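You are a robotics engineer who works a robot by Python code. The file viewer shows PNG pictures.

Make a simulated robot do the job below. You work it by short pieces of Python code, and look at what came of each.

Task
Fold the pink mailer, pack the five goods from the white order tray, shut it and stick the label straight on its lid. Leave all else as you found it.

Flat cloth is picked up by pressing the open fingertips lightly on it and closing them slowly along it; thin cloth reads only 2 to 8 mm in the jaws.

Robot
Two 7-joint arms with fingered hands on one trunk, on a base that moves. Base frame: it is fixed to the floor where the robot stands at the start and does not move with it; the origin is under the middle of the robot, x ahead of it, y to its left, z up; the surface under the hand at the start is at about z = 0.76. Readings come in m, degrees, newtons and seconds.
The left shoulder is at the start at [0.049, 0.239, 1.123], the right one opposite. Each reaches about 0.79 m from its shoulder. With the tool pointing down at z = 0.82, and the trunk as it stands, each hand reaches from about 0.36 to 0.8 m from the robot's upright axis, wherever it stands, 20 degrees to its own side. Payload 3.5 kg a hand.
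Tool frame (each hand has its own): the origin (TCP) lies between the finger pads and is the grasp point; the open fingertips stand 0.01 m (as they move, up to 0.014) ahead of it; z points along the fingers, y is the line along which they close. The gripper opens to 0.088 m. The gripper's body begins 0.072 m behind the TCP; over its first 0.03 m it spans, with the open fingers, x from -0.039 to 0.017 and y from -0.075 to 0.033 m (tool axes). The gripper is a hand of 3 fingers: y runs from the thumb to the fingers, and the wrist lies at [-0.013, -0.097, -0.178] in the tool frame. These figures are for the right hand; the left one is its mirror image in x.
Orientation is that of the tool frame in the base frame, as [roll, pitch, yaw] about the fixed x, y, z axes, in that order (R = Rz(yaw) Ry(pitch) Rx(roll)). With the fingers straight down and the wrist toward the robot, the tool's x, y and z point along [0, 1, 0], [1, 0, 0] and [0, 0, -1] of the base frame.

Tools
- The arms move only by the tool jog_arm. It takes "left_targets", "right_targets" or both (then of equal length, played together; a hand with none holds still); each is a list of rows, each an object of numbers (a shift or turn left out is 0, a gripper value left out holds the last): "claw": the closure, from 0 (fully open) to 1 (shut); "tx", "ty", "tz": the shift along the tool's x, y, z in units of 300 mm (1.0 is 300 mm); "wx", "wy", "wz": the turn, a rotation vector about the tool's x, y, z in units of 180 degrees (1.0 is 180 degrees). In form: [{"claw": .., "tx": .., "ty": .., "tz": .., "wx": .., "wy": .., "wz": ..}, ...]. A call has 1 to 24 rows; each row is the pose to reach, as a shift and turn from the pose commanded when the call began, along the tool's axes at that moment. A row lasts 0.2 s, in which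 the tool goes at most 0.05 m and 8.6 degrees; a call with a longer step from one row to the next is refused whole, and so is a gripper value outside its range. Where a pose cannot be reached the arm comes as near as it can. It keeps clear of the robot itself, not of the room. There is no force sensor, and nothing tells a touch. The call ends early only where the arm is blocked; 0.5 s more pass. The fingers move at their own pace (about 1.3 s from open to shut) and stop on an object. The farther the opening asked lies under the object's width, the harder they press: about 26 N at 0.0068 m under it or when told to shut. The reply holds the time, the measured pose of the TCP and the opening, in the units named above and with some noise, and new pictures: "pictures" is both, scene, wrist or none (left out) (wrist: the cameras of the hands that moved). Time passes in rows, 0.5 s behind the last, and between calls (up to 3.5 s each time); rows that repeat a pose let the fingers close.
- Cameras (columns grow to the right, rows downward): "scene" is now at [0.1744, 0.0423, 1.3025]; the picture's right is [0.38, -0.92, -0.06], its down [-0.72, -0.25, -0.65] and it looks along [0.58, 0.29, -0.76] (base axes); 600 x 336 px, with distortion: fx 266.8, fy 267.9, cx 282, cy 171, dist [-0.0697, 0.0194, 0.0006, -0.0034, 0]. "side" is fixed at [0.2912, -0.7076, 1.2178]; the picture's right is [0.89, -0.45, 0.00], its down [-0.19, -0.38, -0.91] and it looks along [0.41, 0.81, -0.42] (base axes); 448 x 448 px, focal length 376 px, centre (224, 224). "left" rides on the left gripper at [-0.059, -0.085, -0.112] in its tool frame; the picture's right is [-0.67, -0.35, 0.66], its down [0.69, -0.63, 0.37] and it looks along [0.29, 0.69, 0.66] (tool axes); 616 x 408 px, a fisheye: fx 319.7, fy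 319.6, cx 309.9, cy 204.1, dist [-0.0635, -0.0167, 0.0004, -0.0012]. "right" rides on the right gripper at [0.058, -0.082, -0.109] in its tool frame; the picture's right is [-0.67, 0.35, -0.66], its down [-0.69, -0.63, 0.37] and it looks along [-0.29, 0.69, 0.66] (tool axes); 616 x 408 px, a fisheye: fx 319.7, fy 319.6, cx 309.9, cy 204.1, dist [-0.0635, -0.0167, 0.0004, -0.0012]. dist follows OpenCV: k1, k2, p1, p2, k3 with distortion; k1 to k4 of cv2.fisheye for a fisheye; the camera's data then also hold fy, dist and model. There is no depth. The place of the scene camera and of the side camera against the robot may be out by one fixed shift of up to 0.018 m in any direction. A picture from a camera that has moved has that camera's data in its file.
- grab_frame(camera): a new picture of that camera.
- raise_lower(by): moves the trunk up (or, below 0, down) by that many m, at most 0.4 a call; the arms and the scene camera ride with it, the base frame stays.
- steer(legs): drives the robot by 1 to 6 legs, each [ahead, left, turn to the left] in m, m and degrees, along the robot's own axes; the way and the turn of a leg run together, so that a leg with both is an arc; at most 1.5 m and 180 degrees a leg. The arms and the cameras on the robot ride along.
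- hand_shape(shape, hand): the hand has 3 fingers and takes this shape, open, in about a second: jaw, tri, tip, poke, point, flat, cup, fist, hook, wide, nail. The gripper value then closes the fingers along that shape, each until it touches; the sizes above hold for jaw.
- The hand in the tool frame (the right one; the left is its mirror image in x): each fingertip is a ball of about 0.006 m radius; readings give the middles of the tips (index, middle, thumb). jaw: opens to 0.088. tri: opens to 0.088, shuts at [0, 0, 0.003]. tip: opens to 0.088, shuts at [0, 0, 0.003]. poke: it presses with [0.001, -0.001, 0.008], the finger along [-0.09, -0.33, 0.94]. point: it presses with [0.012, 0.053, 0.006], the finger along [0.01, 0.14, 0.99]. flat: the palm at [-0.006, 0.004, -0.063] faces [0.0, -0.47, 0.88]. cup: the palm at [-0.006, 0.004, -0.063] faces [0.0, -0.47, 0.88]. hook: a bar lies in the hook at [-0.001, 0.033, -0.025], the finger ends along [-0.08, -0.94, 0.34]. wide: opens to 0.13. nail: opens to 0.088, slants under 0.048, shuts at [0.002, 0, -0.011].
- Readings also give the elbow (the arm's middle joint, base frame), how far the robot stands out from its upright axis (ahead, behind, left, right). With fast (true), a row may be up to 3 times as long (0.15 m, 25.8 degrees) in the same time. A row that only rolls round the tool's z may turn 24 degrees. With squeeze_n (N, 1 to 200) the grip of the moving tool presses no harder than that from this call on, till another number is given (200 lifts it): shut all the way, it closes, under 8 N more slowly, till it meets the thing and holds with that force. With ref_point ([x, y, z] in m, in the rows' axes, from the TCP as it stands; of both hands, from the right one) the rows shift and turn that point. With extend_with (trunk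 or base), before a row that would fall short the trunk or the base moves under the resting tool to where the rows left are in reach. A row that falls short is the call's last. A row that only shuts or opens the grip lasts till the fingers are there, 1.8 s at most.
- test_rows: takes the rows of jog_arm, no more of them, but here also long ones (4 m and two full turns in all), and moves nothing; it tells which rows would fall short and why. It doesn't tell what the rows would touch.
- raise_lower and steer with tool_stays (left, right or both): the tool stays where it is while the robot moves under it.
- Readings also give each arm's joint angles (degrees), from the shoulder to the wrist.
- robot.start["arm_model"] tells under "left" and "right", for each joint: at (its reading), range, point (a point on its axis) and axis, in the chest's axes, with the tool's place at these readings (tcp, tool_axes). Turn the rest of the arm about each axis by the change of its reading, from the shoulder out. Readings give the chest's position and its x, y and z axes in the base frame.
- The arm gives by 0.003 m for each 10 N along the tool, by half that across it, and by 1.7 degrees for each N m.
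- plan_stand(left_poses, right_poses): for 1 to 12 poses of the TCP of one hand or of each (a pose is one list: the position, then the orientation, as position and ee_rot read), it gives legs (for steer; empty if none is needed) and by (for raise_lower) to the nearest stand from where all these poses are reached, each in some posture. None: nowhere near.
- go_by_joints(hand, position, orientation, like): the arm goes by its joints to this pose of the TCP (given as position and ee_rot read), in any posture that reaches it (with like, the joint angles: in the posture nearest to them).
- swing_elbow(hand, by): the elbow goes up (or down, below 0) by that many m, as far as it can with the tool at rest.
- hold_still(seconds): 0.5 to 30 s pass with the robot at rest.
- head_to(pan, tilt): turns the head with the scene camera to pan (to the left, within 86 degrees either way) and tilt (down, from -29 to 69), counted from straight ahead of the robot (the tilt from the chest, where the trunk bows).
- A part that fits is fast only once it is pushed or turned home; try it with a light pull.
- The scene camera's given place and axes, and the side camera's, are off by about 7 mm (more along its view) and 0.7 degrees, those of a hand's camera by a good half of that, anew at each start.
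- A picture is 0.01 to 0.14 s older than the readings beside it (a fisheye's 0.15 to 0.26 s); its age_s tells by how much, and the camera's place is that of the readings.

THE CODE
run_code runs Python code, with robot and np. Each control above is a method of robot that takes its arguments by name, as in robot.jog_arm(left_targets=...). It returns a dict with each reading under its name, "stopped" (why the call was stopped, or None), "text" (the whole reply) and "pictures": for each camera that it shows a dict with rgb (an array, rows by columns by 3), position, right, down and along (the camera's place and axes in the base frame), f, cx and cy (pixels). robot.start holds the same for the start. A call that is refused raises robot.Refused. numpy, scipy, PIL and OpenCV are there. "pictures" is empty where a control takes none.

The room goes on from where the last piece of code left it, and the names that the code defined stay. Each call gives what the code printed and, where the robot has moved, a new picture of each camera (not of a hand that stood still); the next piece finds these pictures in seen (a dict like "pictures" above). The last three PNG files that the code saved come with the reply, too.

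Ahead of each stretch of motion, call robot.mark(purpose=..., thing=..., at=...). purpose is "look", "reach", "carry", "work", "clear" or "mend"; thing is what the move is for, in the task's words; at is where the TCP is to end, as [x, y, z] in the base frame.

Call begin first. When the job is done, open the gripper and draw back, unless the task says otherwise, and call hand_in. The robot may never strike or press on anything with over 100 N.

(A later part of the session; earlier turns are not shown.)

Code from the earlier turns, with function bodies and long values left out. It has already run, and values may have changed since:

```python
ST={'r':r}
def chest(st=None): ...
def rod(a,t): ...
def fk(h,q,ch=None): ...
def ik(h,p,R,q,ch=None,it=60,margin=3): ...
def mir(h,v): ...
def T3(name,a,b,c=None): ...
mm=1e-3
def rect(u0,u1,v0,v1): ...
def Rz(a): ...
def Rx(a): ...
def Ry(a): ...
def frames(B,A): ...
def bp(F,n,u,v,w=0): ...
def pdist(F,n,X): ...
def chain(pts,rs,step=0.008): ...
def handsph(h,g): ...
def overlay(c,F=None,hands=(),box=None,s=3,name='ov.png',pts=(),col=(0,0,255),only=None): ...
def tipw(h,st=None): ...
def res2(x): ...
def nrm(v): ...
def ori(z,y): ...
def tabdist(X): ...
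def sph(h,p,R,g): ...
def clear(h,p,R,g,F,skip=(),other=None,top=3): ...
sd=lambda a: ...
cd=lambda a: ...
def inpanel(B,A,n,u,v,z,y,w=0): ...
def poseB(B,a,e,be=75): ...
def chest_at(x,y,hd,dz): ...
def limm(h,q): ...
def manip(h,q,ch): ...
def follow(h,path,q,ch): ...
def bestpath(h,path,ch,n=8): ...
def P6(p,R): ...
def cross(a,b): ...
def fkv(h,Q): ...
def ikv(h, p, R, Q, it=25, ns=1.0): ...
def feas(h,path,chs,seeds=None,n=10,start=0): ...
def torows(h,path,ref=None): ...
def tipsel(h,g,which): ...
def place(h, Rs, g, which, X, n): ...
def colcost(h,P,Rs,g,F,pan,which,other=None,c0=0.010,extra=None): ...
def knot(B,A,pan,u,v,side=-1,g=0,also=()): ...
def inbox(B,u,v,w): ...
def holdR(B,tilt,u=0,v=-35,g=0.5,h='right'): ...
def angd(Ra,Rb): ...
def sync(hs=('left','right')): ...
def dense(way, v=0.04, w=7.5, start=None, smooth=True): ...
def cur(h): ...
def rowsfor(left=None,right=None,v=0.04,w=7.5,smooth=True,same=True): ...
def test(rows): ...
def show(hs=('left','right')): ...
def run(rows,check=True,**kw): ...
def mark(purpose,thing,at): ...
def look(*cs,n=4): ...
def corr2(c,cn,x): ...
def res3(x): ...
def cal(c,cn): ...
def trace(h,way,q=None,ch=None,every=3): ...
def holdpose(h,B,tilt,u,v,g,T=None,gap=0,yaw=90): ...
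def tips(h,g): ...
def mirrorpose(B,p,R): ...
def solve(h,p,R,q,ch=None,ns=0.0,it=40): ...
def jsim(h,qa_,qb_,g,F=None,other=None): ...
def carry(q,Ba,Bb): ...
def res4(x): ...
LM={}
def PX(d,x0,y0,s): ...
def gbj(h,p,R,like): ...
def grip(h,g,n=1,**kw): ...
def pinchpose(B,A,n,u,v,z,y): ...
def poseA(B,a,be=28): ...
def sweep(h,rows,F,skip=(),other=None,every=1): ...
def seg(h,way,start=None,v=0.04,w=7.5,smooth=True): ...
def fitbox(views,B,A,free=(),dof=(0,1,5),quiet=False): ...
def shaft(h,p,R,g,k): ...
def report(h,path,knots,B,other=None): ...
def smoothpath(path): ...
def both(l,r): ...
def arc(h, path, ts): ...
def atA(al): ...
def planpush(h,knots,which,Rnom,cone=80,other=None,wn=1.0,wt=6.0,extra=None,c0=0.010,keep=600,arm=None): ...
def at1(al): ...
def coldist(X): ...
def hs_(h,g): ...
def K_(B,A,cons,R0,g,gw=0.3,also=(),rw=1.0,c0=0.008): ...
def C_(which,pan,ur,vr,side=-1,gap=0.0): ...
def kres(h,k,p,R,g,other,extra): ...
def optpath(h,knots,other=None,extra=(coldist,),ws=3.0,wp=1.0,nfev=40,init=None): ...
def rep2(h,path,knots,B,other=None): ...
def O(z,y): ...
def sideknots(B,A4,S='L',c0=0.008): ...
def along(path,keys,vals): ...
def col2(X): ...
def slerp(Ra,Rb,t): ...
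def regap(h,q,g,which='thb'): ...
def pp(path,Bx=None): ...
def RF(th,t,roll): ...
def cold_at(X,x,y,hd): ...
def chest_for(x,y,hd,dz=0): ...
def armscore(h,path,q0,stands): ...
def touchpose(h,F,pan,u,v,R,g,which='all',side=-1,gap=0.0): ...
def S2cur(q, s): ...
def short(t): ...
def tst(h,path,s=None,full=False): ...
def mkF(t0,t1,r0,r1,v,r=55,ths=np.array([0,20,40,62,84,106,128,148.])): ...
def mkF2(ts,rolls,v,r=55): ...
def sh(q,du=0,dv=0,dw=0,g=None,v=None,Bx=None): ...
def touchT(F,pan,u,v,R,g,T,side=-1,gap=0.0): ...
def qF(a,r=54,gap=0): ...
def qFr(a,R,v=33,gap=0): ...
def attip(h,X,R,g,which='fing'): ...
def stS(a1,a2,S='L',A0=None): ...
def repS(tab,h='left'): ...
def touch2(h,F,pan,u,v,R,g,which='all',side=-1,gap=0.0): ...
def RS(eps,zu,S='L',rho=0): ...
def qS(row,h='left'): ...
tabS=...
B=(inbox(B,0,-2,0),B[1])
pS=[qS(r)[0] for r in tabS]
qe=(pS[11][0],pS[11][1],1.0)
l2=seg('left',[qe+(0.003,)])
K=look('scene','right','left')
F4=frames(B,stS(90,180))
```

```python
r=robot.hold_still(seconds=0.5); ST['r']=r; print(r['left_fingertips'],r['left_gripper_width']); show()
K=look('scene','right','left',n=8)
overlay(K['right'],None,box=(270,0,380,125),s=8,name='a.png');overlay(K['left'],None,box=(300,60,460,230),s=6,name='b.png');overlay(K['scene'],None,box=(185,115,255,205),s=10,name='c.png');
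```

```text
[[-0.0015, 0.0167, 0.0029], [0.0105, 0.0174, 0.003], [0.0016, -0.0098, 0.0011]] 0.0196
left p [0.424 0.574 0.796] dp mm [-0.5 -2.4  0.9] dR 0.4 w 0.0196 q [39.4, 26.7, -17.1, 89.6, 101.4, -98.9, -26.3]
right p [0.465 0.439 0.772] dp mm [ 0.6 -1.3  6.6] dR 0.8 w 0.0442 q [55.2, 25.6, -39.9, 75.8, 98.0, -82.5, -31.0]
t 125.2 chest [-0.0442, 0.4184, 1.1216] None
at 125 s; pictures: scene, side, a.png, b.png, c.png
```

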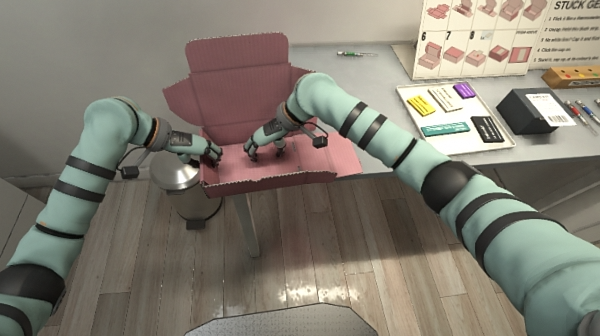

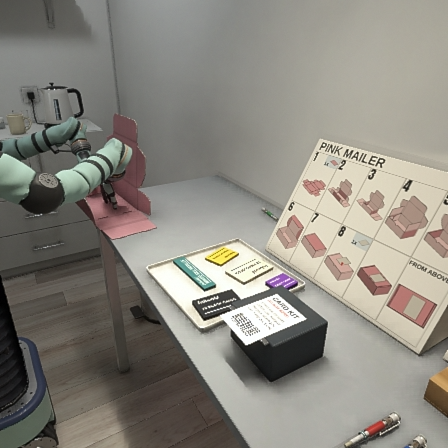

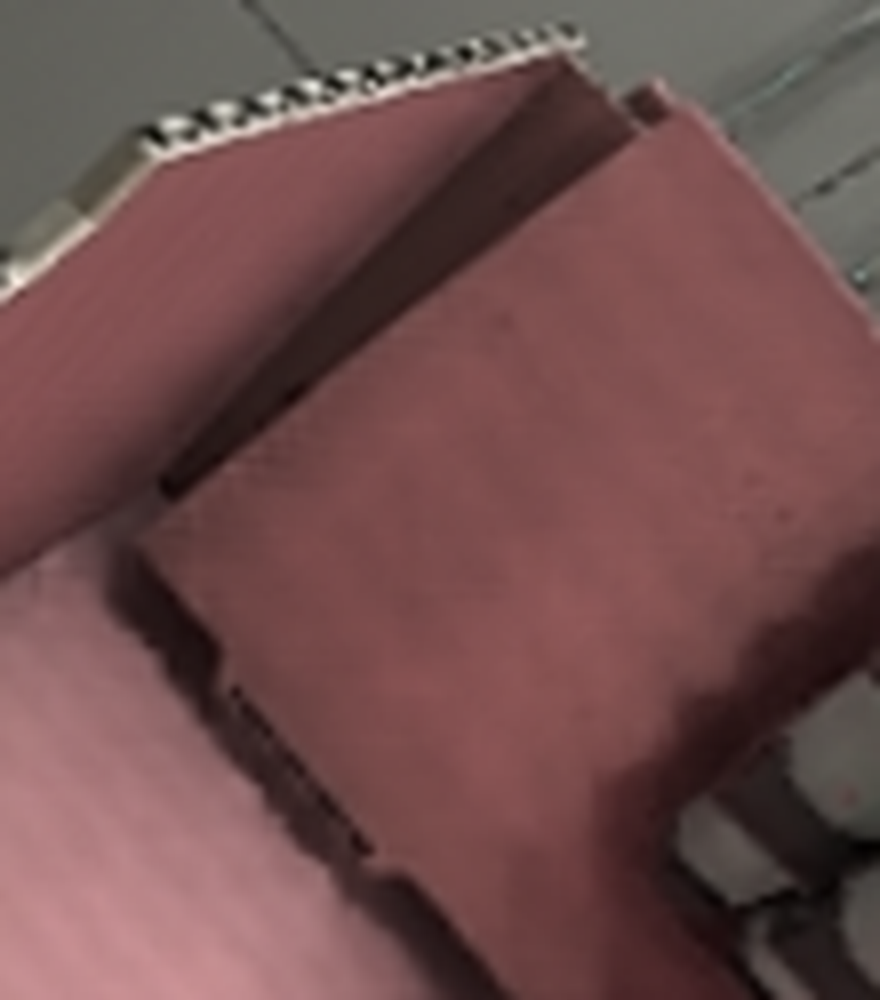

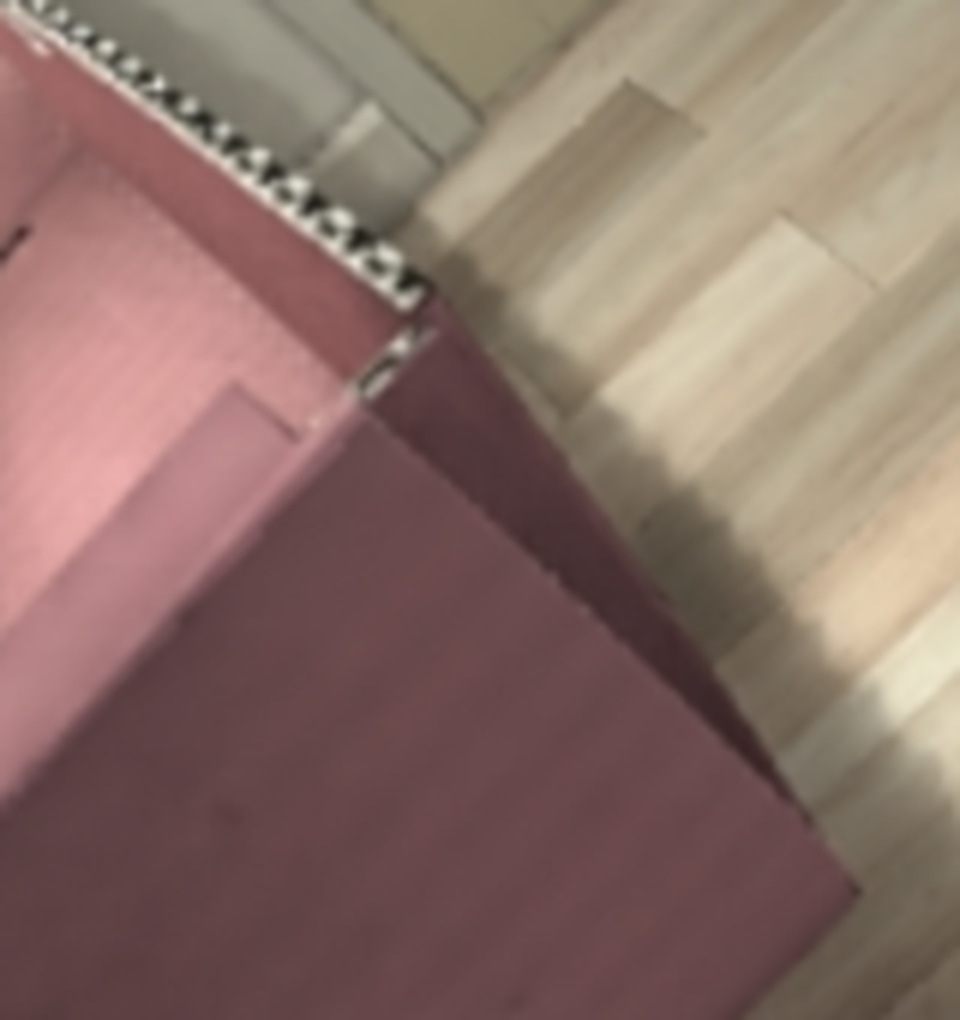

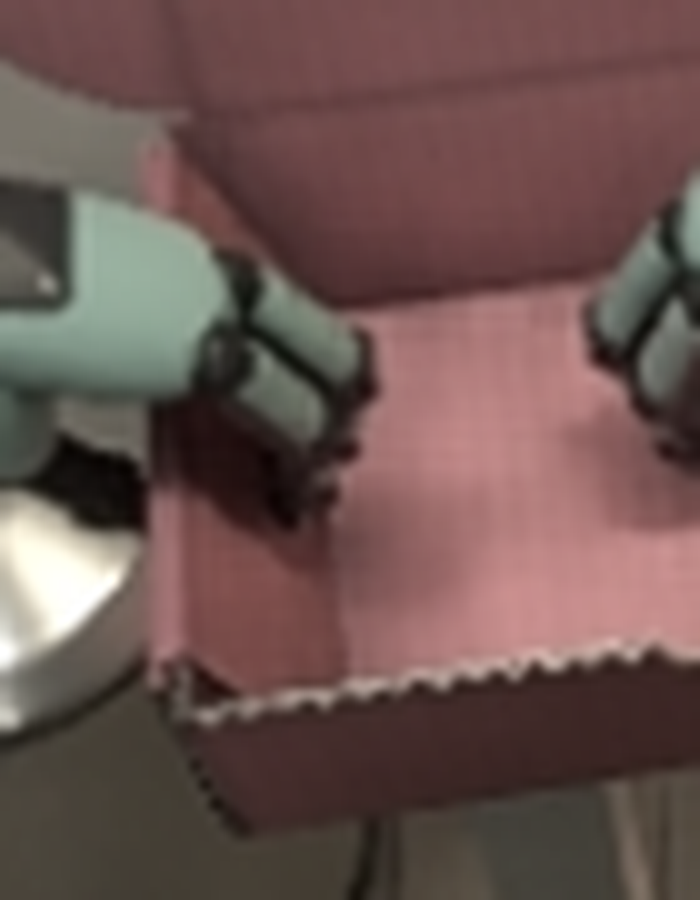

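```python
ITF=('iL',-65.4,186); ITB=('iL',65.4,186)
v1=(K['right'],PX({'IFL':(140,545),ITF:(683,103),'OFL':(652,83),'FTL':(578,38)},270,0,8))
v1[1].update(PX({ITB:(914,694)},250,0,4.5))
v2=(K['left'],PX({'BFL':(858,890),'OFL':(362,405),'FTL':(430,290),ITF:(238,385)},300,60,6))
v3=(K['scene'],PX({'BFL':(240,832),'FTL':(180,718),'OFL':(150,690),ITF:(186,655),ITB:(170,140),'OBL':(140,140),'IBL':(335,305)},185,115,10))
v3[1].update(PX(dict(BFR=(702,495),IFR=(931,447),FTR=(715,449),LR=(645,14)),130,60,4))
for views in ([v1,v2,v3],[v1,v3]):
    B1,A1=fitbox(views,B,stS(88,165),free=('front','oL','sL','iL'))
    Fk=frames(B1,A1); print([np.round((bp(Fk,*x)-B1[0])@B1[1]*1000,1) for x in (LM['IFL'],ITF,('iL',-40,256.5))])
T=tipw('left'); print(np.round((T-B1[0])@B1[1]*1000,1))
```

```text
box [0.447 0.47  0.761] rpy [0.  0.  8.4] {'back': 84.0, 'lid': 2.6, 'ebL': 88.0, 'ebR': -7.3, 'oL': 88.3, 'front': 84.0, 'efL': 88.0, 'efR': -7.8, 'sL': 66.8, 'iL': 95.0} res [2.1 3.8 1.6 2.6 1.8 1.9 0.9 7.8 8.8 1.3 0.7 1.4 1.2 1.1 1.  0.7 0.5 0.7 1.3 1.6]
[array([-65.4,  82.8,  10. ]), array([-65.4, 105.8,  73.3]), array([-40. ,  81.8,   7. ])]
box [0.447 0.471 0.761] rpy [0.  0.  8.1] {'back': 84.0, 'lid': 2.6, 'ebL': 88.0, 'ebR': -7.3, 'oL': 88.0, 'front': 83.5, 'efL': 88.0, 'efR': -7.8, 'sL': 69.7, 'iL': 91.4} res [1.3 4.7 0.4 2.2 1.7 0.7 0.4 0.6 1.3 1.  0.7 0.7 0.4 0.9 0.8 1.8]
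[array([-65.4,  81.9,  10.1]), array([-65.4, 106. ,  73. ]), array([-40. ,  80.8,   7.2])]
[[ -9.8  88.   34.2]
 [  2.2  87.4  34.7]
 [ -6.9 114.6  32.9]]
at 125 s; pictures: none, as the robot has not moved
```

```python
c=cur('left'); l2=[sh(c,0,0.3*i,-3.5*i) for i in (1,2,3,4)]
mark('work','pink mailer: press left tabs into slots',l2[-1][0]); ok=run({'left':l2},squeeze_n=200); show(('right',))
print(ST['r']['left_fingertips'])
K=look('scene','right','left',n=6)
overlay(K['right'],None,box=(250,0,480,200),s=4.5,name='a.png');overlay(K['scene'],None,box=(185,115,255,205),s=10,name='c.png');
```

```text
left p [0.425 0.575 0.792] dp mm [ 0.7 -2.4 10.2] dR 0.7 w 0.0212 q [38.9, 25.7, -15.9, 88.3, 100.7, -98.9, -28.0]
t 126.4 chest [-0.0476, 0.4175, 1.1236] None
right p [0.464 0.441 0.773] dp mm [-0.9  0.4  7.3] dR 0.9 w 0.0446 q [55.2, 25.3, -39.9, 75.2, 98.0, -82.3, -31.5]
t 126.4 chest [-0.0476, 0.4175, 1.1236] None
[[-0.0064, 0.0172, 0.0029], [0.0077, 0.0168, 0.0021], [-0.0014, -0.0088, -0.0005]]
at 126 s; pictures: scene, left, side, a.png, c.png
```

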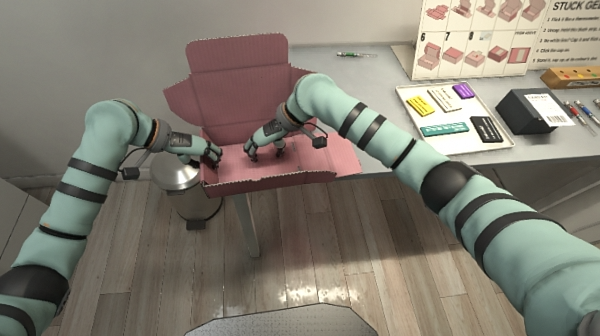

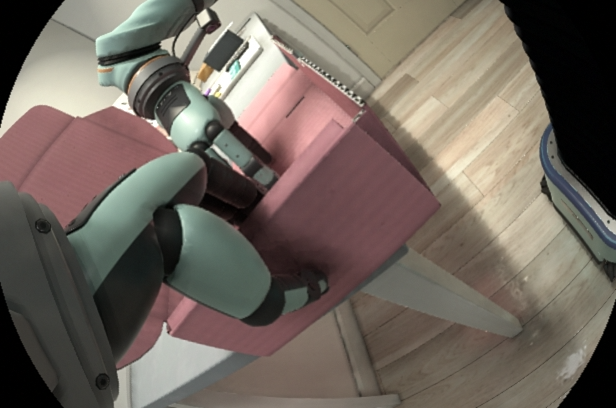

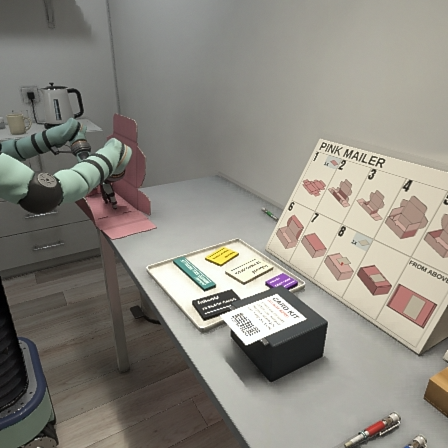

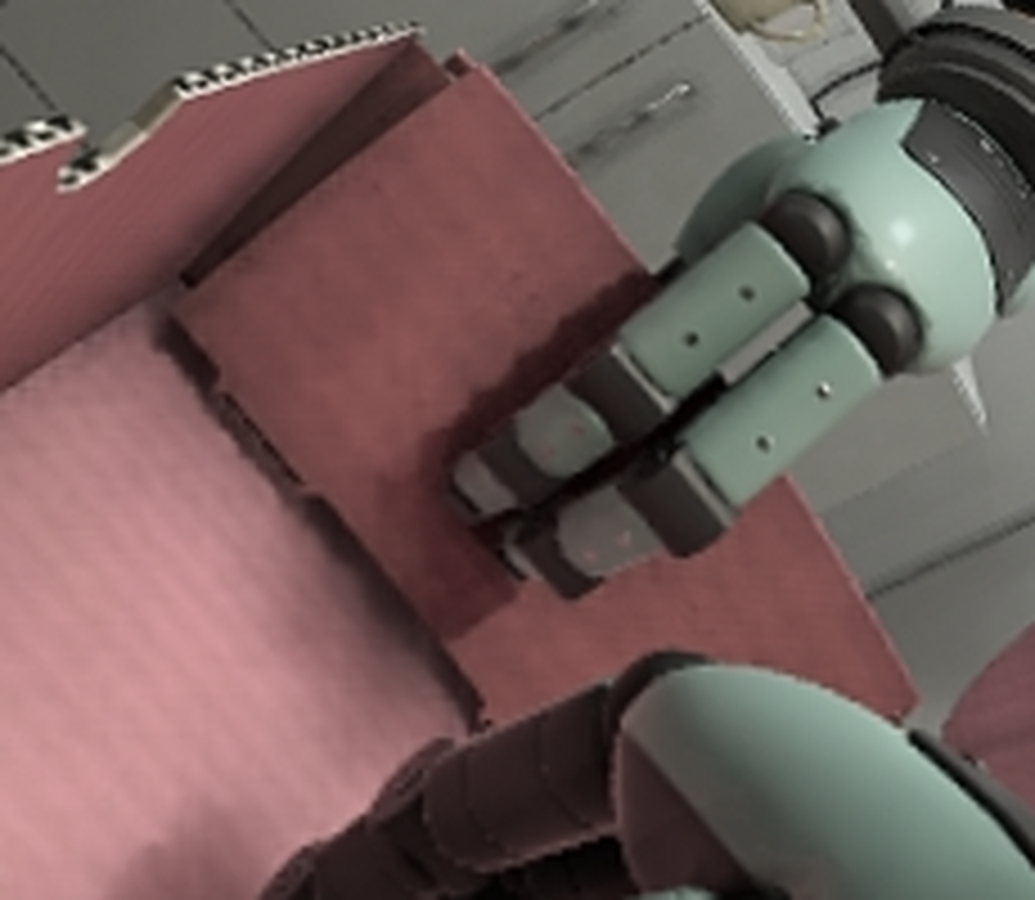

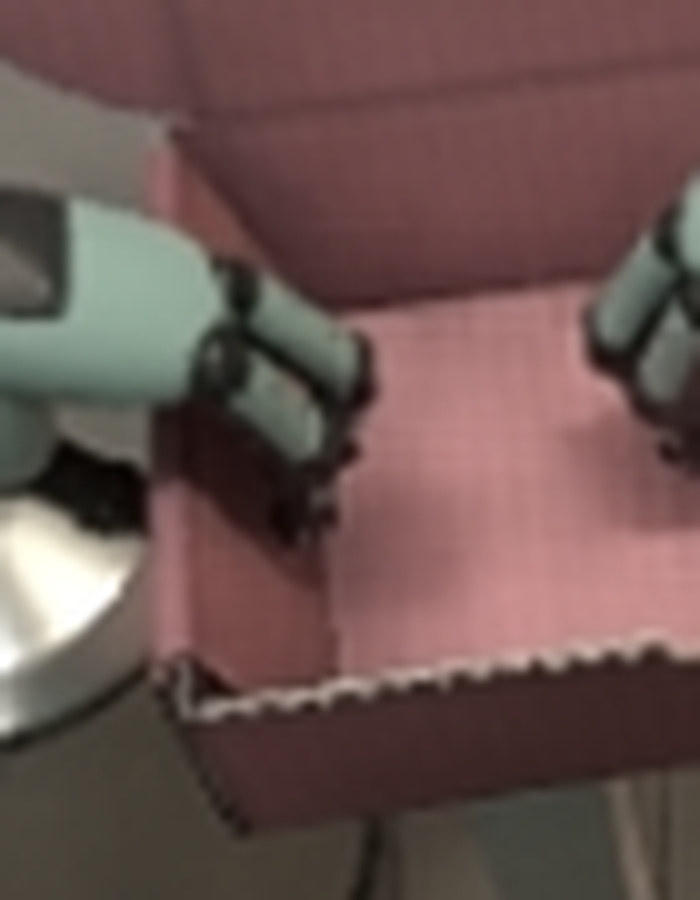

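```python
Kd=K
c=cur('left'); l2=[sh(c,0,0,5),sh(c,0,0,9)]
mark('work','pink mailer: press left tabs into slots',l2[-1][0]); ok=run({'left':l2}); show(('right',))
print(ST['r']['left_fingertips'])
K=look('scene','right','left',n=8)
v1=(Kd['right'],PX({'IFL':(172,315),ITF:(471,64),'OFL':(456,51),'FTL':(420,30),ITB:(918,702)},250,0,4.5))
v3=(Kd['scene'],PX({'BFL':(243,830),'FTL':(185,716),'OFL':(153,688),ITF:(190,655),ITB:(172,145),'OBL':(143,148),'IBL':(328,310)},185,115,10))
v3[1].update(PX(dict(BFR=(702,495),IFR=(931,447),FTR=(715,449),LR=(645,14)),130,60,4))
B1,A1=fitbox([v1,v3],B,stS(88,165),free=('front','oL','sL','iL'))
Fk=frames(B1,A1); print([np.round((bp(Fk,*x)-B1[0])@B1[1]*1000,1) for x in (LM['IFL'],ITF,('iL',-40,256.5))])
overlay(K['right'],None,box=(250,0,480,200),s=4.5,name='a.png');overlay(K['left'],None,box=(140,60,460,370),s=3.2,name='b.png');
```

```text
left p [0.426 0.576 0.794] dp mm [ 1.7 -2.   3.1] dR 0.5 w 0.0212 q [39.0, 26.1, -16.1, 89.0, 100.9, -99.1, -26.9]
t 127.0 chest [-0.0446, 0.4185, 1.1223] None
right p [0.465 0.44  0.774] dp mm [0.1 0.  8.7] dR 0.4 w 0.0438 q [55.1, 25.4, -39.7, 75.5, 98.3, -82.4, -31.5]
t 127.0 chest [-0.0446, 0.4185, 1.1223] None
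[[-0.0064, 0.0172, 0.0029], [0.0077, 0.0168, 0.0021], [-0.0014, -0.0088, -0.0005]]
box [0.447 0.47  0.761] rpy [0.  0.  8.4] {'back': 84.0, 'lid': 2.6, 'ebL': 88.0, 'ebR': -7.3, 'oL': 87.4, 'front': 83.6, 'efL': 88.0, 'efR': -7.8, 'sL': 88.0, 'iL': 75.4} res [0.7 6.2 3.3 0.7 1.4 1.2 0.7 0.7 0.6 1.6 0.8 0.7 0.3 0.5 1.  2.2]
[array([-65.4,  84.2,   7.4]), array([-65.4, 106.3,  71. ]), array([-40. ,  83.1,   4.4])]
at 127 s; pictures: scene, side, a.png, b.png
```

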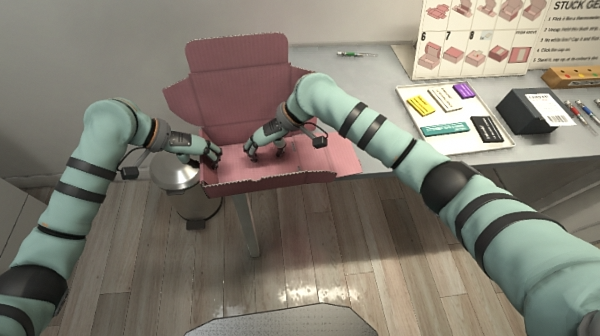

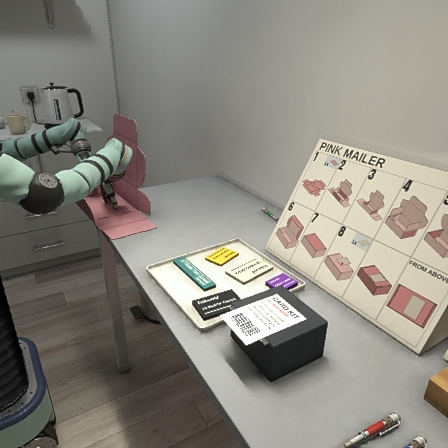

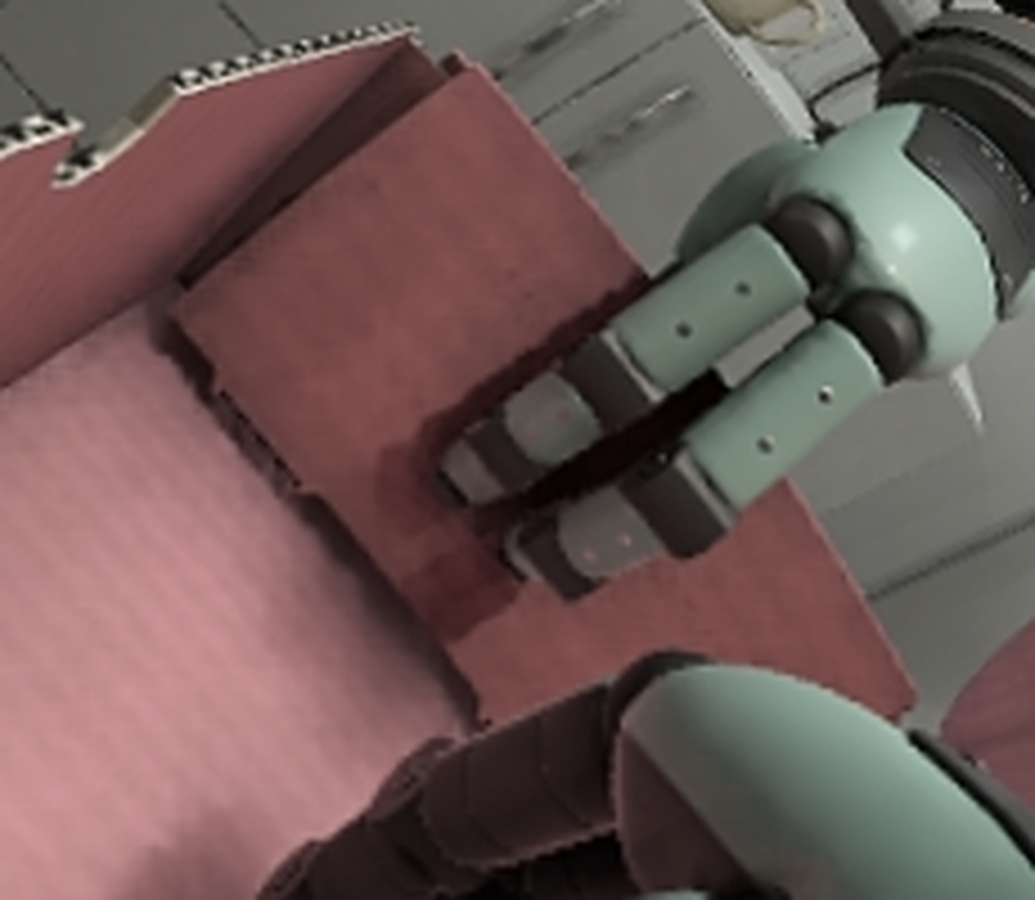

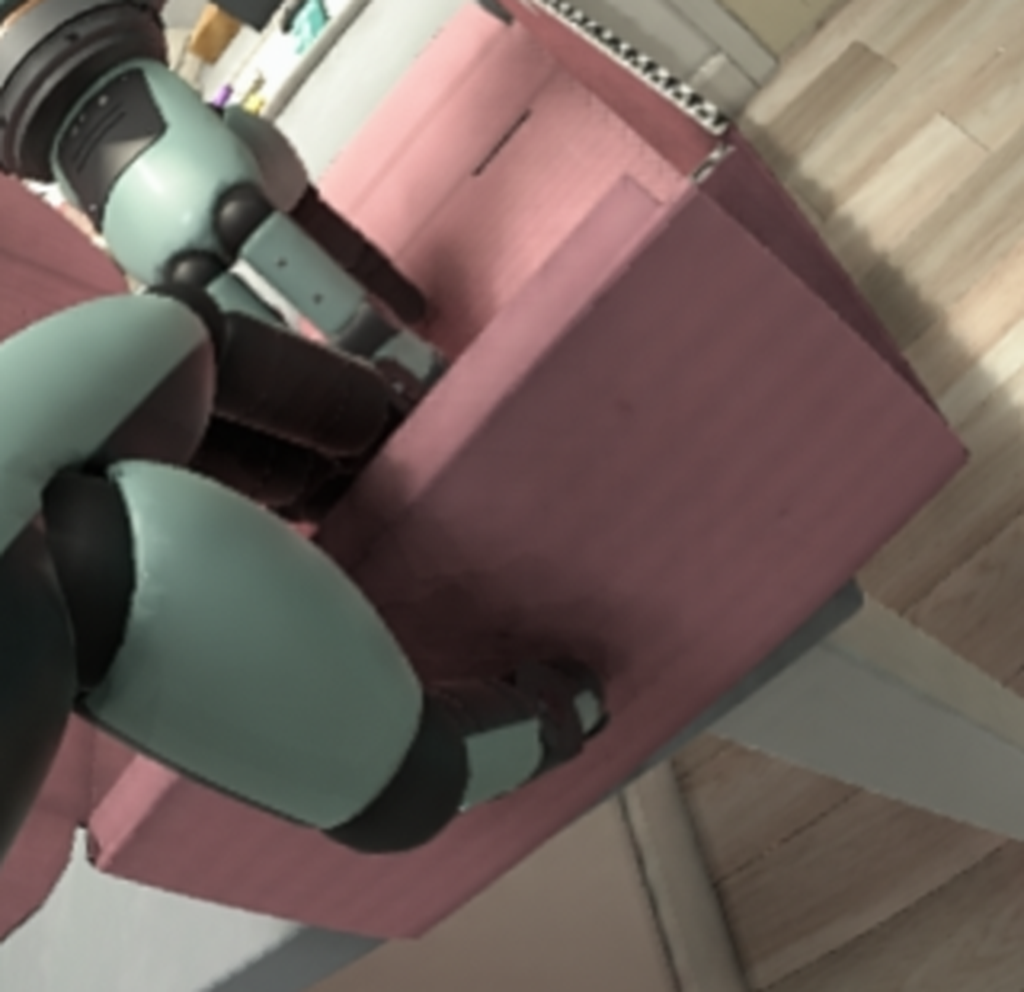

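```python
c=cur('left'); piv=c[0]+c[1]@np.array([0,0.004,0.003]); ua=B[1][:,0]
def rotabout(q,piv,ax,deg,d=(0,0,0)):
    Q=rod(np.array(ax,float),np.radians(deg)); return (piv+Q@(q[0]-piv)+B[1]@np.array(d)*mm,Q@q[1],q[2])
t_=rotabout(c,piv,ua,-14,(0,1,5)); pp([c,t_])
l2=[rotabout(c,piv,ua,-14*s,(0,1*s,5*s)) for s in (0.25,0.5,0.75,1)]
mark('work','pink mailer: press left tabs into slots',l2[-1][0]); ok=run({'left':l2}); show(('right',))
print(ST['r']['left_fingertips'])
K=look('scene','right','left',n=6)
overlay(K['right'],None,box=(250,0,480,200),s=4.5,name='a.png');overlay(K['scene'],None,box=(185,115,255,205),s=10,name='c.png');
```

```text
[ -7. 108.  29.] z [ 0.04 -0.12 -0.99] y [ 0.   -0.99  0.12] g 1.00
[ -7. 109.  33.] z [ 0.04 -0.36 -0.93] y [ 0.   -0.93  0.36] g 1.00
left p [0.425 0.578 0.793] dp mm [ 1.4 -1.4 -1.6] dR 0.4 w 0.0199 q [34.7, 24.1, -9.6, 85.7, 109.2, -95.5, -38.5]
t 128.1 chest [-0.0435, 0.4188, 1.1229] None
right p [0.465 0.441 0.775] dp mm [0.6 0.2 9. ] dR 0.6 w 0.0447 q [55.2, 25.6, -39.9, 75.9, 98.1, -82.5, -31.0]
t 128.1 chest [-0.0435, 0.4188, 1.1229] None
[[-0.0081, 0.0186, 0.0029], [0.0101, 0.0175, 0.0028], [-0.0013, -0.0071, -0.0006]]
at 128 s; pictures: scene, left, side, a.png, c.png
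```

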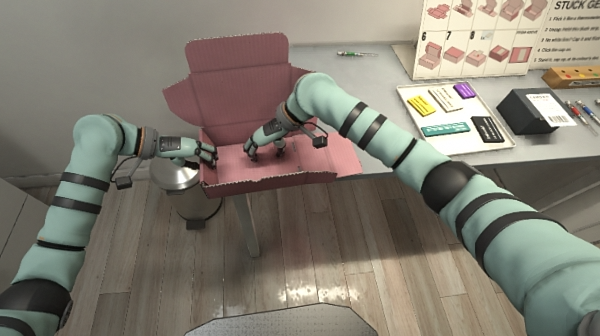

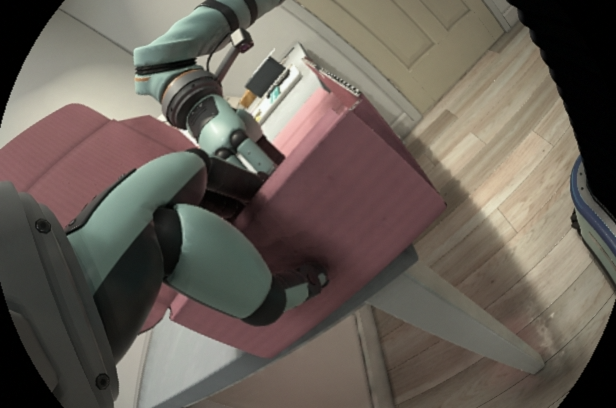

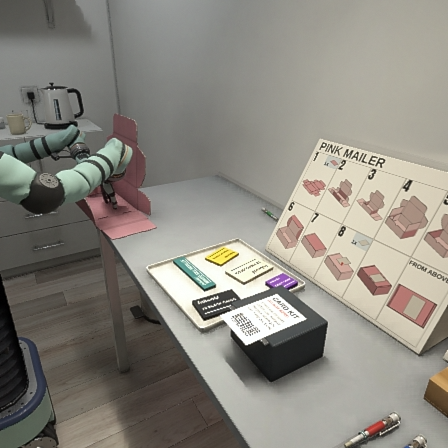

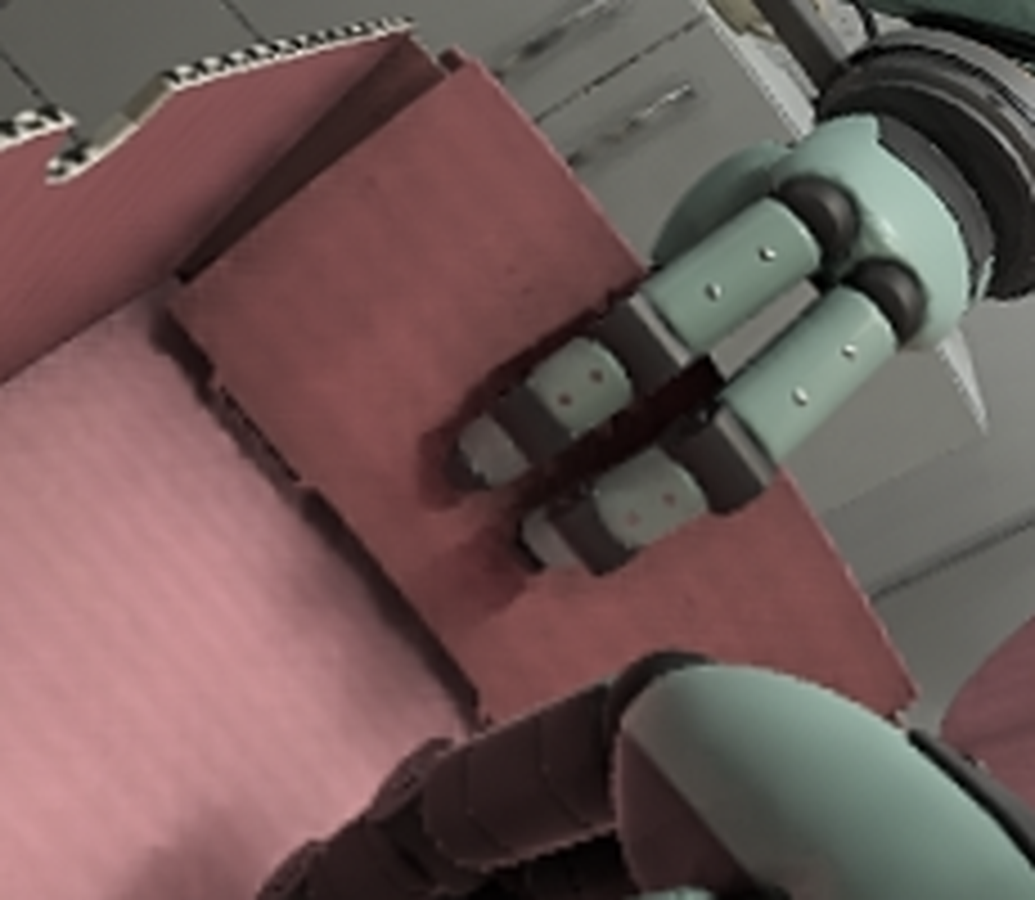

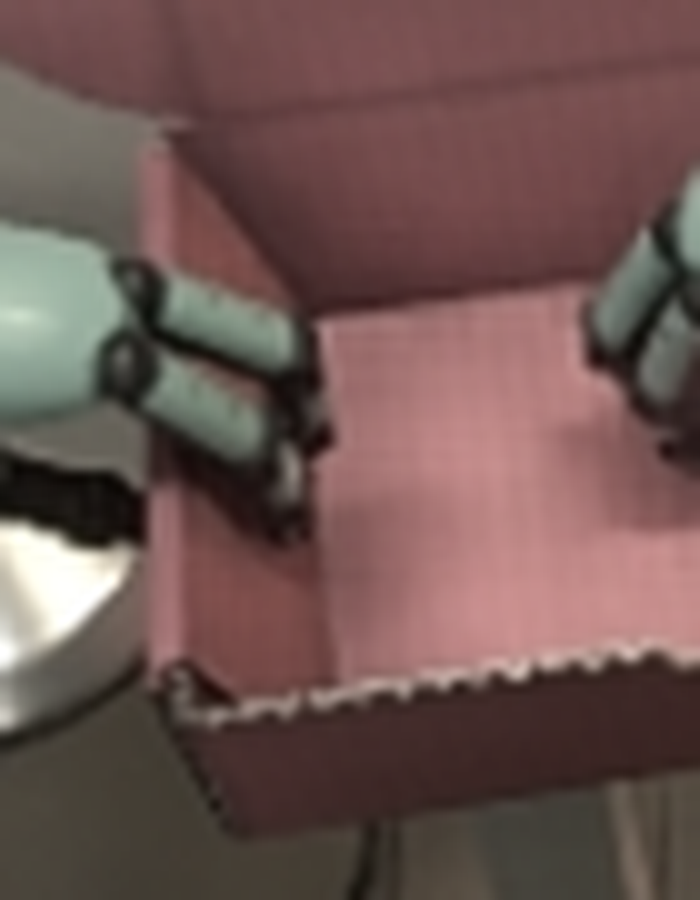

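```python
Bm=(np.array([0.447,0.4705,0.7613]),Rz(8.4)); B=Bm
c=cur('left'); pp([c])
Rl=RS(-86,0.04)
way=[(inbox(B,-7,105,33),slerp(c[1],Rl,0.2),0.74,0.004),(inbox(B,-7,103,28),slerp(c[1],Rl,0.6),0.72,0.005),(inbox(B,-7,101,20),Rl,0.70,0.004)]
l2=seg('left',way); print(len(l2), clear('left',*l2[-1],frames(B,stS(88,160)),top=6))
mark('mend','pink mailer: grip left inner wall lower',l2[-1][0]); ok=run({'left':l2}); show(('right',))
print(ST['r']['left_fingertips'])
K=look('scene','right',n=4)
overlay(K['right'],None,box=(250,0,480,200),s=4.5,name='a.png');overlay(K['scene'],None,box=(185,115,255,205),s=10,name='c.png');
```

```text
[ -7. 111.  33.] z [ 0.04 -0.36 -0.93] y [ 0.01 -0.93  0.36] g 1.00
6 [(-4.8, 'iL', 'idx'), (-4.4, 'iL', 'mid'), (-0.9, 'oL', 'thb'), (-0.9, 'sL', 'thb'), (3.1, 'efL', 'thb'), (5.2, 'iL', 'thb')]
left p [0.426 0.571 0.782] dp mm [0.3 1.3 0.4] dR 0.3 w 0.0274 q [39.8, 24.9, -18.3, 88.3, 97.1, -99.3, -25.8]
t 129.8 chest [-0.0446, 0.4182, 1.1217] None
right p [0.465 0.441 0.775] dp mm [0.5 0.2 9. ] dR 0.5 w 0.0441 q [55.1, 25.6, -39.7, 75.8, 98.2, -82.4, -31.3]
t 129.8 chest [-0.0446, 0.4182, 1.1217] None
[[-0.0056, 0.0194, 0.0021], [0.0087, 0.0196, 0.0037], [0.0005, -0.017, 0.0029]]
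at 130 s; pictures: scene, left, side, a.png, c.png
```

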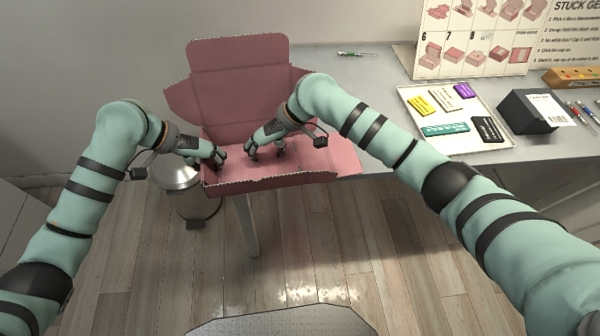

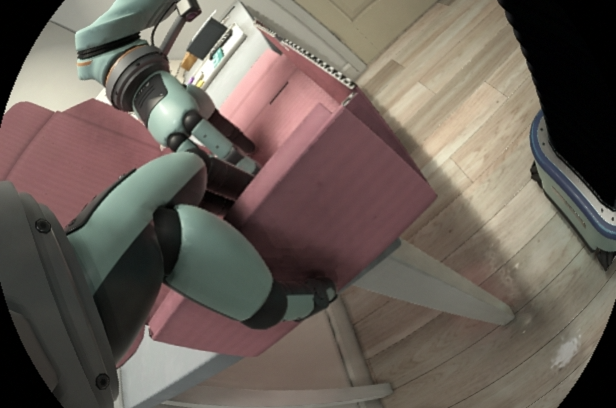

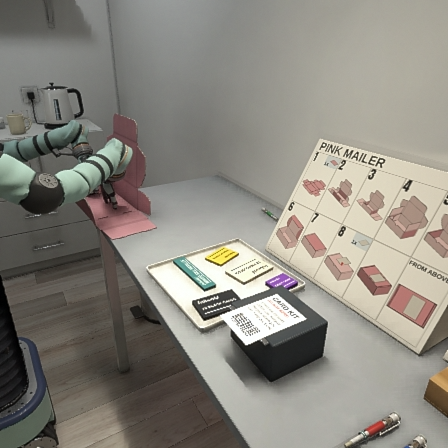

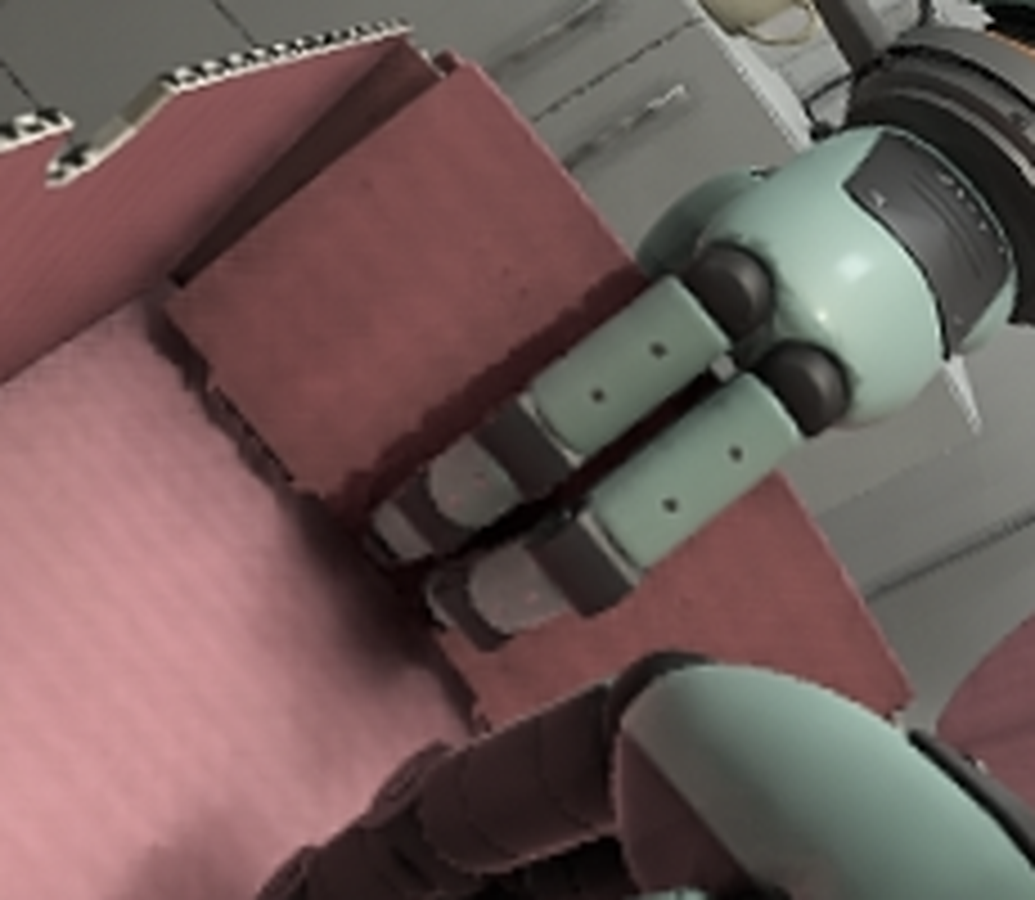

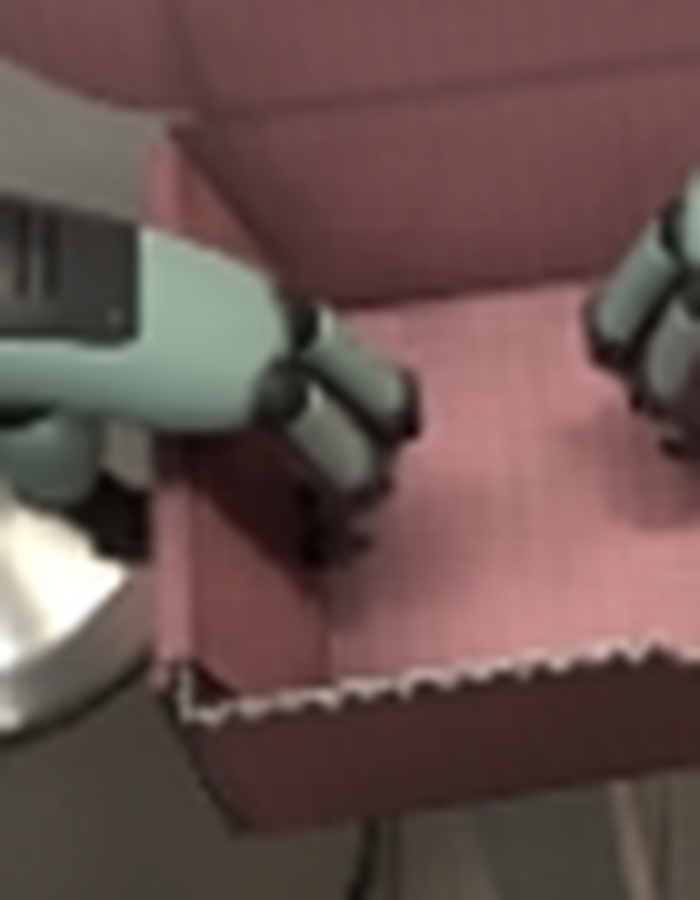

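```python
c=cur('left')
l2=[sh(c,0,2,0.3,g=0.85),sh(c,0,4,0.6,g=1.0),sh(c,0,6,1,g=1.0),sh(c,0,6,1,g=1.0)]
mark('work','pink mailer: press left tabs into slots',l2[-1][0]); ok=run({'left':l2}); show(('right',))
print(ST['r']['left_fingertips'])
K=look('scene','right',n=4)
overlay(K['right'],None,box=(250,0,480,200),s=4.5,name='a.png');overlay(K['scene'],None,box=(185,115,255,205),s=10,name='c.png');
```

```text
left p [0.426 0.579 0.779] dp mm [ 1.3  3.3 -3.2] dR 0.4 w 0.0109 q [39.3, 25.7, -17.9, 88.5, 97.6, -99.5, -26.3]
t 131.4 chest [-0.0433, 0.4207, 1.121] None
right p [0.465 0.441 0.775] dp mm [0.5 0.2 8.9] dR 0.7 w 0.0444 q [55.1, 25.7, -39.8, 75.9, 98.1, -82.5, -31.1]
t 131.4 chest [-0.0433, 0.4207, 1.121] None
[[-0.0069, 0.0091, 0.0034], [0.0087, 0.0111, 0.0016], [0.0001, -0.0063, -0.0004]]
at 131 s; pictures: scene, left, side, a.png, c.png
```

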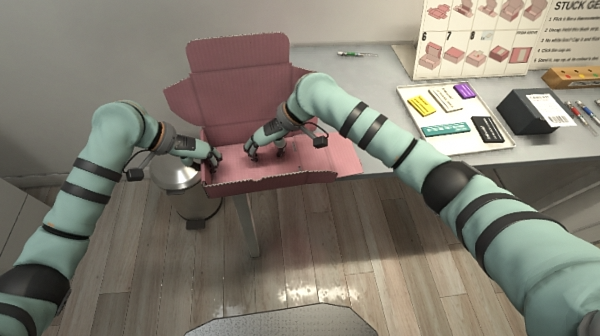

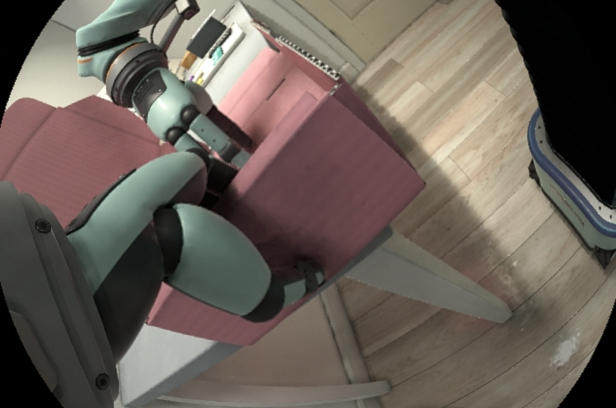

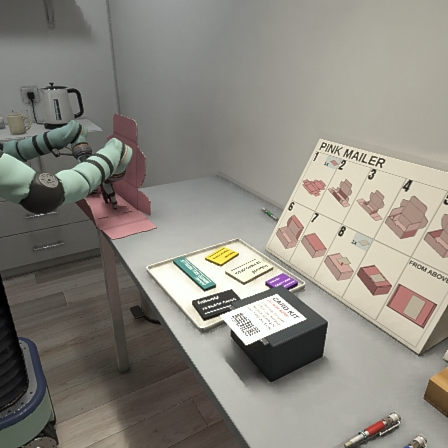

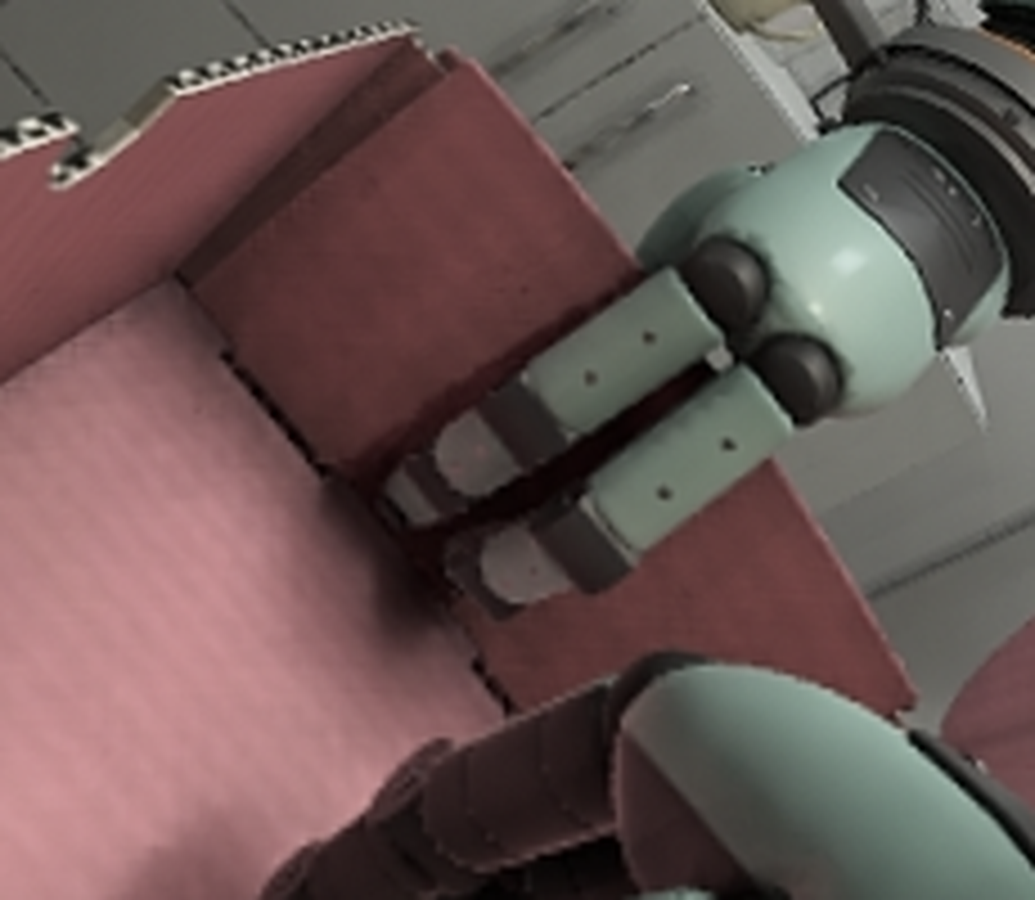

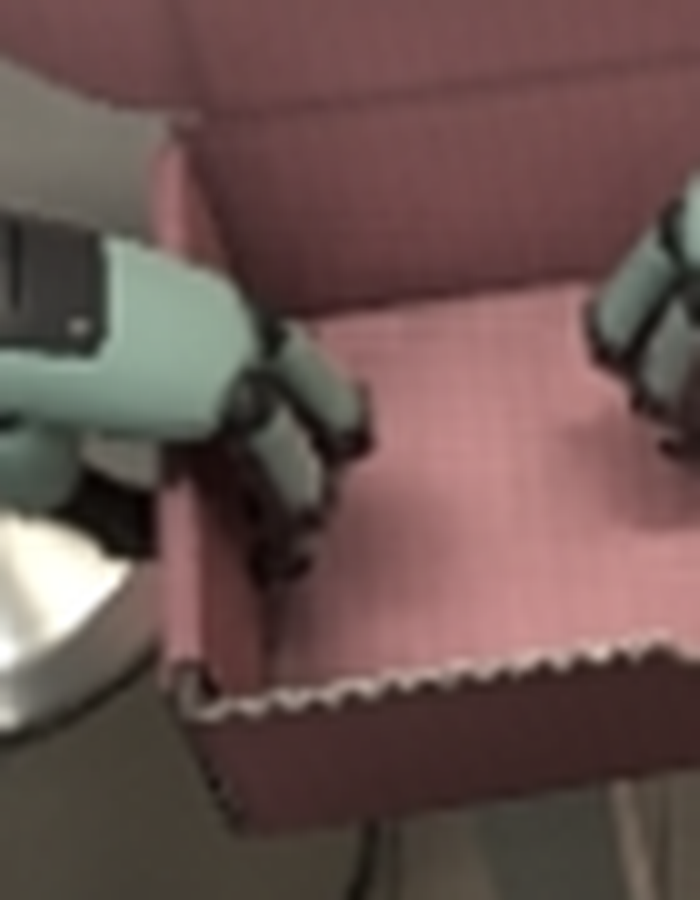

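```python
c=cur('left')
l2=[sh(c,0,0,-3,g=0.85),sh(c,0,0,-3,g=0.65),sh(c,0,0,0,g=0.55)]
mark('clear','pink mailer: left side wall',l2[-1][0]); ok=run({'left':l2}); show(('right',))
print(ST['r']['left_fingertips'])
K=look('scene','right',n=4)
overlay(K['right'],None,box=(250,0,480,200),s=4.5,name='a.png');overlay(K['scene'],None,box=(185,115,255,205),s=10,name='c.png');
```

```text
left p [0.425 0.576 0.782] dp mm [ 0.8  1.  -0.5] dR 0.3 w 0.0392 q [39.6, 25.7, -18.1, 88.5, 98.2, -99.7, -26.2]
t 133.9 chest [-0.0445, 0.4186, 1.1219] None
right p [0.465 0.44  0.774] dp mm [ 0.5 -0.2  8.5] dR 0.7 w 0.0442 q [55.2, 25.6, -39.9, 75.8, 98.0, -82.5, -31.0]
t 133.9 chest [-0.0445, 0.4186, 1.1219] None
[[-0.0048, 0.0259, 0.0043], [0.0096, 0.0264, 0.003], [0.0003, -0.0251, 0.0031]]
at 134 s; pictures: scene, left, side, a.png, c.png
```

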